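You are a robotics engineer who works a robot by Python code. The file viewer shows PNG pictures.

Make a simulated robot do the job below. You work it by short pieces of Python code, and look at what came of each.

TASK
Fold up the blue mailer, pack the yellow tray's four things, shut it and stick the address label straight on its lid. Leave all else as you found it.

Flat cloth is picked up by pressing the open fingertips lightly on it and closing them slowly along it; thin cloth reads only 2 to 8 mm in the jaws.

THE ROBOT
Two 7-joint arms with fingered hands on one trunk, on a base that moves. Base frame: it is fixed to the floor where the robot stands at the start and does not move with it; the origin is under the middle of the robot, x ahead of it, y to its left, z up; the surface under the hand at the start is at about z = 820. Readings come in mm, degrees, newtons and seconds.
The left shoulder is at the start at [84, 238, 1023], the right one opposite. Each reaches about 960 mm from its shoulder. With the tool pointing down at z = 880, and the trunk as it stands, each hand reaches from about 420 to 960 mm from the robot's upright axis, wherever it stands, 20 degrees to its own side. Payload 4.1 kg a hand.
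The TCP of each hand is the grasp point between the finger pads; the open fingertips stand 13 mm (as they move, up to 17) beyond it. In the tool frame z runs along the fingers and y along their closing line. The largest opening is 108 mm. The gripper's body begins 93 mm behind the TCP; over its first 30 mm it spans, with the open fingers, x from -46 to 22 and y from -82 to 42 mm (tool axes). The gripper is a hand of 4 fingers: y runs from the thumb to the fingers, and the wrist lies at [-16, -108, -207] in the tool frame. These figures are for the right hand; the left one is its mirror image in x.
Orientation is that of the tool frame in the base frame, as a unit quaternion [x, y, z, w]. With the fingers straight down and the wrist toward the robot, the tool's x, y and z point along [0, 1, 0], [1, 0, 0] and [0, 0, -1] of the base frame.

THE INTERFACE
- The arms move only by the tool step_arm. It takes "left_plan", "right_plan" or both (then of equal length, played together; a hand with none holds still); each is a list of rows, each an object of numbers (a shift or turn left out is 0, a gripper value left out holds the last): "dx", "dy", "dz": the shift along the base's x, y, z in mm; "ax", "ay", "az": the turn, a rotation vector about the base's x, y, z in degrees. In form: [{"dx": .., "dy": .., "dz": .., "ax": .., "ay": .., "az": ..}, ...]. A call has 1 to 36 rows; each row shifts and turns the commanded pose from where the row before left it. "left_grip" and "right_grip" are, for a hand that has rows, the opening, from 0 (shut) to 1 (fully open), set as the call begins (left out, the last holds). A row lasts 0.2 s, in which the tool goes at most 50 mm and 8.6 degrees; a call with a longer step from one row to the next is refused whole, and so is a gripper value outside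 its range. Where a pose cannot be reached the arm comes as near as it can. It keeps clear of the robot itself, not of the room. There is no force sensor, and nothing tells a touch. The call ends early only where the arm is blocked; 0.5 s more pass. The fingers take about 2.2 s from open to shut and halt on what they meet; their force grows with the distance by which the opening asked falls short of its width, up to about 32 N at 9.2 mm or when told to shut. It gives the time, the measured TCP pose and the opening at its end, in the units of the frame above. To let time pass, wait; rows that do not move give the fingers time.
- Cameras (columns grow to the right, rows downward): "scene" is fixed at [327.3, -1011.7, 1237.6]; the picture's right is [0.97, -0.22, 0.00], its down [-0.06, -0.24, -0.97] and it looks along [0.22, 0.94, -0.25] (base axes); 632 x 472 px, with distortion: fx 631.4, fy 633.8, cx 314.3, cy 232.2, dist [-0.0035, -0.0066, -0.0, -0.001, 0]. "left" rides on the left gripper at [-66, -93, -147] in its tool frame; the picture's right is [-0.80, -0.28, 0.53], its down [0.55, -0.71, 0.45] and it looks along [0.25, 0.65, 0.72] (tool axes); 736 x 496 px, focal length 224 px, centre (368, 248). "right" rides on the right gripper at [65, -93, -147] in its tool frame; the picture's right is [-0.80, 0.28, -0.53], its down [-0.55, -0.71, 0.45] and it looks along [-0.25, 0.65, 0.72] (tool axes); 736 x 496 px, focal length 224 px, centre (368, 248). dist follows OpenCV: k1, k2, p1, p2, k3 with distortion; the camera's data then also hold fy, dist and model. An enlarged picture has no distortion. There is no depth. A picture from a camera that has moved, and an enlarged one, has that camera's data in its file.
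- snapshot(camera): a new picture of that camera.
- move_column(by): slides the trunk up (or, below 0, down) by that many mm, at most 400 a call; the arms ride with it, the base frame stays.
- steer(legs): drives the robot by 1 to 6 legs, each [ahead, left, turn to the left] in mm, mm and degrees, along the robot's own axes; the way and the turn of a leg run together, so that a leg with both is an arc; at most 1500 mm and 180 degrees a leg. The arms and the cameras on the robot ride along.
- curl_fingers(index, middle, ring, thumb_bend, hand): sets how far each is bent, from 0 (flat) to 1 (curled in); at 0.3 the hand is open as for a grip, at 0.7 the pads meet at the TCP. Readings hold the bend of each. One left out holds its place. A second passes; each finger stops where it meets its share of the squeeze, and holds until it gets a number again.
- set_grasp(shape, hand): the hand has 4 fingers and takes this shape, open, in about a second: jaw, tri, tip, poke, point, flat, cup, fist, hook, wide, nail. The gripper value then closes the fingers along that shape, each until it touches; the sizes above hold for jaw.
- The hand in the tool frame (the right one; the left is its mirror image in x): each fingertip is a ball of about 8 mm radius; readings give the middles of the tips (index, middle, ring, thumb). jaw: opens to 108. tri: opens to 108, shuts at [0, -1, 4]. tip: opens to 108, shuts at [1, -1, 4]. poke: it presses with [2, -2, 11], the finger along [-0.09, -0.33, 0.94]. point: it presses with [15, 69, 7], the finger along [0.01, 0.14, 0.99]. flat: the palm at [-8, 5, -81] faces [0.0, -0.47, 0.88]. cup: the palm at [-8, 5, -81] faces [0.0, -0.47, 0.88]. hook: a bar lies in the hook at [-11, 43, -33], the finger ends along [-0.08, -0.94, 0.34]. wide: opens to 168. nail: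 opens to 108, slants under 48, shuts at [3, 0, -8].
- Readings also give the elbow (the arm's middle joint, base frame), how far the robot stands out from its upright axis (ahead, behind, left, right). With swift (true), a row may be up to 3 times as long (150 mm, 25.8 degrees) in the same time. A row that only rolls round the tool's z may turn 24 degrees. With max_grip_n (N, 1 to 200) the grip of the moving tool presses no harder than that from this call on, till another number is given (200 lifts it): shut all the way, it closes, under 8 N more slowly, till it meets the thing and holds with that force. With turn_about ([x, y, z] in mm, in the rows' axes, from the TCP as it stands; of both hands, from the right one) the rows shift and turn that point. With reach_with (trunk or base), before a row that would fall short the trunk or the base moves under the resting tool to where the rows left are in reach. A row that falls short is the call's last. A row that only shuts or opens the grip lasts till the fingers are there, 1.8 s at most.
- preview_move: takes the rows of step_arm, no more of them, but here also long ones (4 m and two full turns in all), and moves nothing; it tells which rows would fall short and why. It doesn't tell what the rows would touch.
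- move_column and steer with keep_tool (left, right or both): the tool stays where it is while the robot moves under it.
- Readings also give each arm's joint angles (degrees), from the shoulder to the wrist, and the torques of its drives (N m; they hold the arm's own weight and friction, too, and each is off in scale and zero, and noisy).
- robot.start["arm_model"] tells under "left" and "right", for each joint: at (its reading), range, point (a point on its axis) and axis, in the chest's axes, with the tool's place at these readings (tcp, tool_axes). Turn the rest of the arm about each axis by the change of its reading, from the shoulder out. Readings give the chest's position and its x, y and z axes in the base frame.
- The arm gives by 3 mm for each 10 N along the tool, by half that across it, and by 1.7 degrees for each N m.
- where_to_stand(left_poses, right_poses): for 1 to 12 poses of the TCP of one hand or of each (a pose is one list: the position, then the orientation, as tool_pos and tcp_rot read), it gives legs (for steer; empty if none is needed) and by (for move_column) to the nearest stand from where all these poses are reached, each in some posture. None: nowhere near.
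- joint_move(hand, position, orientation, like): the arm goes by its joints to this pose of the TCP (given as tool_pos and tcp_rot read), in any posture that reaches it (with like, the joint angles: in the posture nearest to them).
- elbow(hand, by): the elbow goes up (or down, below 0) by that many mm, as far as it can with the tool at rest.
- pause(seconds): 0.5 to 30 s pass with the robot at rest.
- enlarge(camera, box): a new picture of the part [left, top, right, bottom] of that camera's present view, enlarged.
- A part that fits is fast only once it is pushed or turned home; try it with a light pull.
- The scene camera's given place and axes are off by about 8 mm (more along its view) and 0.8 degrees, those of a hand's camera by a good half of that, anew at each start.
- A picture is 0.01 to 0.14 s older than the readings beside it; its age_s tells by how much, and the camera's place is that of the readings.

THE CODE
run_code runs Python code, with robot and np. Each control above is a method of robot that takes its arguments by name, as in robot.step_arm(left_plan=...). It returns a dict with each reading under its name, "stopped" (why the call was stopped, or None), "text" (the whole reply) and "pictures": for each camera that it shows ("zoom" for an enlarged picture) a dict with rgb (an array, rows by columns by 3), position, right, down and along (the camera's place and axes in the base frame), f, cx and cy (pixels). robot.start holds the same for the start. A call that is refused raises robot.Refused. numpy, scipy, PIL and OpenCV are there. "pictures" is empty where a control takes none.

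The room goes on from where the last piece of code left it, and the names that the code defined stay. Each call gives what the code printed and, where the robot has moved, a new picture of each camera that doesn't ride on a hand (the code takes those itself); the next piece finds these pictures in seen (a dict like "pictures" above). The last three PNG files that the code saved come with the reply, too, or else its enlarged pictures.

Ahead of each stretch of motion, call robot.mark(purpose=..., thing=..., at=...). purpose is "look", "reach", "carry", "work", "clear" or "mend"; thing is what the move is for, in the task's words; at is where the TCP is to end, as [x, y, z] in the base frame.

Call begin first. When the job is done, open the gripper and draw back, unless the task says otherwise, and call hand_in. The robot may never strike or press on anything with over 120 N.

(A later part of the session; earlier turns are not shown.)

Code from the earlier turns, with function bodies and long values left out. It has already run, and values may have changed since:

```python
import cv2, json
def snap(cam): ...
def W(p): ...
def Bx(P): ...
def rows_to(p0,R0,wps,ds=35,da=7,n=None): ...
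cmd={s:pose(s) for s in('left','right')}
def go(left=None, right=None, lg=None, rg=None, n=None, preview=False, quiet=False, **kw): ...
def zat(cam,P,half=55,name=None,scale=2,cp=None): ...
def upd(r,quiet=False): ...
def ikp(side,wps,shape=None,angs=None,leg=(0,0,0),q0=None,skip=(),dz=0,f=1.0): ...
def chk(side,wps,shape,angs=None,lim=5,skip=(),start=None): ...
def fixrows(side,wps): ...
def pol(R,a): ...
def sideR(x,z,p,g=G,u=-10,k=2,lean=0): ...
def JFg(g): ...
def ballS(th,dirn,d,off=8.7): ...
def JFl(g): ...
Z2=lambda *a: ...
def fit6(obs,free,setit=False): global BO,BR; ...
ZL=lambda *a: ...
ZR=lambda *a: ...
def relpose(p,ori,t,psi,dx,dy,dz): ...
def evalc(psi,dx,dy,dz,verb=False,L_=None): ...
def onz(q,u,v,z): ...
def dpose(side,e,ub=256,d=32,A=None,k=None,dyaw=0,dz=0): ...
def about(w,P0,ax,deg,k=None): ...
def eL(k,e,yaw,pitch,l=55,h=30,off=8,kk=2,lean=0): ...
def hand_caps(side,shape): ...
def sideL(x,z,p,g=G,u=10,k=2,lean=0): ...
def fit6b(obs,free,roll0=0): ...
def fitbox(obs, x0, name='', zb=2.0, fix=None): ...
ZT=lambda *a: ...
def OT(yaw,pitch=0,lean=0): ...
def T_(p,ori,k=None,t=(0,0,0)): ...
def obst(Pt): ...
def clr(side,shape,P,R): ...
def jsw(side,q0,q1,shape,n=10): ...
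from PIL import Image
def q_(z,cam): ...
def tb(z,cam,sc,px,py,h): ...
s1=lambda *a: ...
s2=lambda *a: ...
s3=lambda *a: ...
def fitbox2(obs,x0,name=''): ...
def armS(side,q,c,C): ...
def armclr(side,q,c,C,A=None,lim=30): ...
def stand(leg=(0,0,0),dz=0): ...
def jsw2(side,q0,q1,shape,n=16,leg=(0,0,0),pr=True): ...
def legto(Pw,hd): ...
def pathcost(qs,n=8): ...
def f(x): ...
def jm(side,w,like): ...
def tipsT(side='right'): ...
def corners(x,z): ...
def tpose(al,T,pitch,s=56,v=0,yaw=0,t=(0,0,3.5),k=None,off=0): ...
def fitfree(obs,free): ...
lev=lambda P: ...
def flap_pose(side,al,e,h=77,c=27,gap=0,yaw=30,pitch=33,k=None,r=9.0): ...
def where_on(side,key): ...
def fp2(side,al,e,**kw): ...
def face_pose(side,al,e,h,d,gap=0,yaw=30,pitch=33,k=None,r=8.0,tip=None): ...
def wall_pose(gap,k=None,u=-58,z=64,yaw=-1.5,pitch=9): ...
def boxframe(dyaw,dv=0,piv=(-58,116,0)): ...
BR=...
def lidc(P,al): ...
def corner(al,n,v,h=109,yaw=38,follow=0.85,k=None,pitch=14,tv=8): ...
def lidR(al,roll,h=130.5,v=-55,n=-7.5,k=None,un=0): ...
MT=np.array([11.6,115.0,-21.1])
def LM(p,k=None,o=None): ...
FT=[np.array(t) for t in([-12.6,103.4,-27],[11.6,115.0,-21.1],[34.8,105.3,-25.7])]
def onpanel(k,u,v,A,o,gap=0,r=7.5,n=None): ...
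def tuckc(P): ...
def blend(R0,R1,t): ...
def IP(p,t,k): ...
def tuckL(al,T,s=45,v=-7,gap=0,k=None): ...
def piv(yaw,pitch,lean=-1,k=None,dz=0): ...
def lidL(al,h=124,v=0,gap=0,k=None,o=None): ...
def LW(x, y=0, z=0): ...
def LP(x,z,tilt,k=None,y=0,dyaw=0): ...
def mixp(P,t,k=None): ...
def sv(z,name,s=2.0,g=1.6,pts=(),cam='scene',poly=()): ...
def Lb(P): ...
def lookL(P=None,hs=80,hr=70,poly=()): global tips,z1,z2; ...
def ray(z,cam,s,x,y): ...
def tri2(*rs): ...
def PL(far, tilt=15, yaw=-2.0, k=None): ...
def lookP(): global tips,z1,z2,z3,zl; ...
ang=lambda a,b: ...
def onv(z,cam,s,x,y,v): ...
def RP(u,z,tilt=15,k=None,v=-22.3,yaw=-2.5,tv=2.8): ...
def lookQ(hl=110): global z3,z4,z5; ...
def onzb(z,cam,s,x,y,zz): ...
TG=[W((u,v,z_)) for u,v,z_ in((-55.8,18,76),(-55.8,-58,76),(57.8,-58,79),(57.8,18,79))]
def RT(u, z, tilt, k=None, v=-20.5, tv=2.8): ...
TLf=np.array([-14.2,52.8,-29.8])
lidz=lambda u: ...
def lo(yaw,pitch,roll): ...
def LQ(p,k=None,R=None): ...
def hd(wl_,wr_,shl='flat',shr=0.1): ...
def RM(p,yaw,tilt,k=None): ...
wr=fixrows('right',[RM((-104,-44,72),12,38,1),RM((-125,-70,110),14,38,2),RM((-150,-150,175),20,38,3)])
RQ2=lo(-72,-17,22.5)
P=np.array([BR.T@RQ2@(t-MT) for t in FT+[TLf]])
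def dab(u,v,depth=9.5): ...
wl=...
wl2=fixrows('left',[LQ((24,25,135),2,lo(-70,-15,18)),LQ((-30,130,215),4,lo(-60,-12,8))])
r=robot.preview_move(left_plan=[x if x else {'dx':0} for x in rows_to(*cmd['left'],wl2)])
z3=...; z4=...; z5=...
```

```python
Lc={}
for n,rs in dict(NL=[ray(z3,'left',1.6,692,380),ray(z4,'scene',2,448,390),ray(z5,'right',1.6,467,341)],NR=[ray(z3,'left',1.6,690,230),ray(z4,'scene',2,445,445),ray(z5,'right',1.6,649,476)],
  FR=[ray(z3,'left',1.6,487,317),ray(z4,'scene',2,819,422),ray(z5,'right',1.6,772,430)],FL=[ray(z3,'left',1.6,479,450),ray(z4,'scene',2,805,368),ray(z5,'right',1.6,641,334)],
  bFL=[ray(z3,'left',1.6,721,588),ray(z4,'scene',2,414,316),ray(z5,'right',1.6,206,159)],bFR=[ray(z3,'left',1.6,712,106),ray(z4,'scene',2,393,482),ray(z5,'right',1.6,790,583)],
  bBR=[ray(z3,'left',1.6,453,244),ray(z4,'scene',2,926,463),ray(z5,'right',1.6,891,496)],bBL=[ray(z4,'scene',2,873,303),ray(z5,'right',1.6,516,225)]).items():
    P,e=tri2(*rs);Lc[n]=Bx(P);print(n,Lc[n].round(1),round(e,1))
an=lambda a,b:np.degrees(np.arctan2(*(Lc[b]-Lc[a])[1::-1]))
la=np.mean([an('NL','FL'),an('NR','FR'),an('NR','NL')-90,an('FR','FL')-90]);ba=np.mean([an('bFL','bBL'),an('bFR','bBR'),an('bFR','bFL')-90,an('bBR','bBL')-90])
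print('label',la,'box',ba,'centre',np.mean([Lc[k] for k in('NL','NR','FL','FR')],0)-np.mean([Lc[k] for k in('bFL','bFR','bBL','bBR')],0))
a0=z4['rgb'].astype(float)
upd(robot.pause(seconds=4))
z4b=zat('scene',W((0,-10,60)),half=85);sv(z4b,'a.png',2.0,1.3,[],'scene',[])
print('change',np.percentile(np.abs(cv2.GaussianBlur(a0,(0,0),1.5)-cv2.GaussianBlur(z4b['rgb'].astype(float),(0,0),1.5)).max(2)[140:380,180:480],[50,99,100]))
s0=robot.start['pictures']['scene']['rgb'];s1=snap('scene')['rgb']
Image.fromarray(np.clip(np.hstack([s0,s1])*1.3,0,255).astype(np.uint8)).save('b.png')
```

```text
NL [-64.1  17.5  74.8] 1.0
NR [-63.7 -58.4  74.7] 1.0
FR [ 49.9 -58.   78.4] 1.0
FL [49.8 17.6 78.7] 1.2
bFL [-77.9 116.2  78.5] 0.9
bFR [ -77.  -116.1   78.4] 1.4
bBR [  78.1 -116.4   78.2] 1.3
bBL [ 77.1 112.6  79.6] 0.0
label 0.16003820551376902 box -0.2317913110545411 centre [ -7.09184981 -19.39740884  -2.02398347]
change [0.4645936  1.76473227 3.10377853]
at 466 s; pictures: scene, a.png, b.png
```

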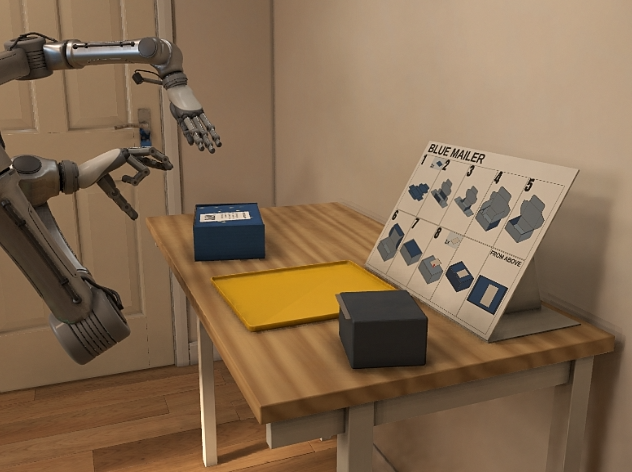

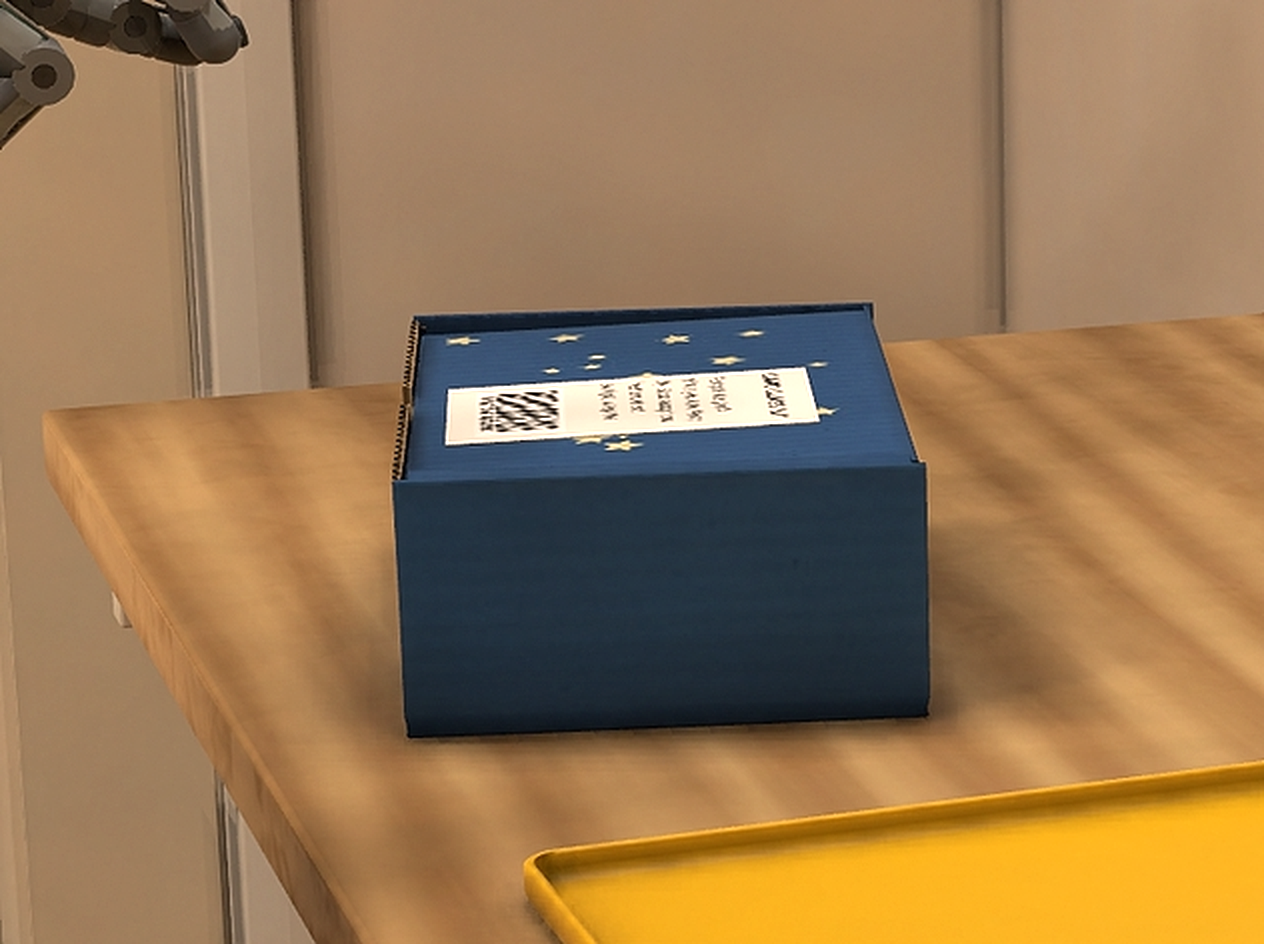

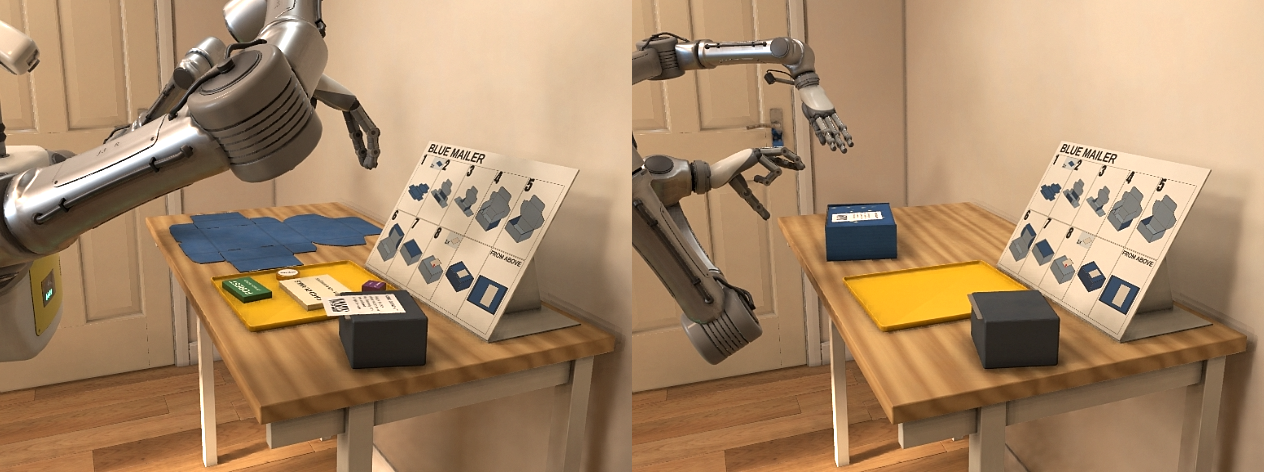

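Request:
hand_in()

```text
Handed in.
```

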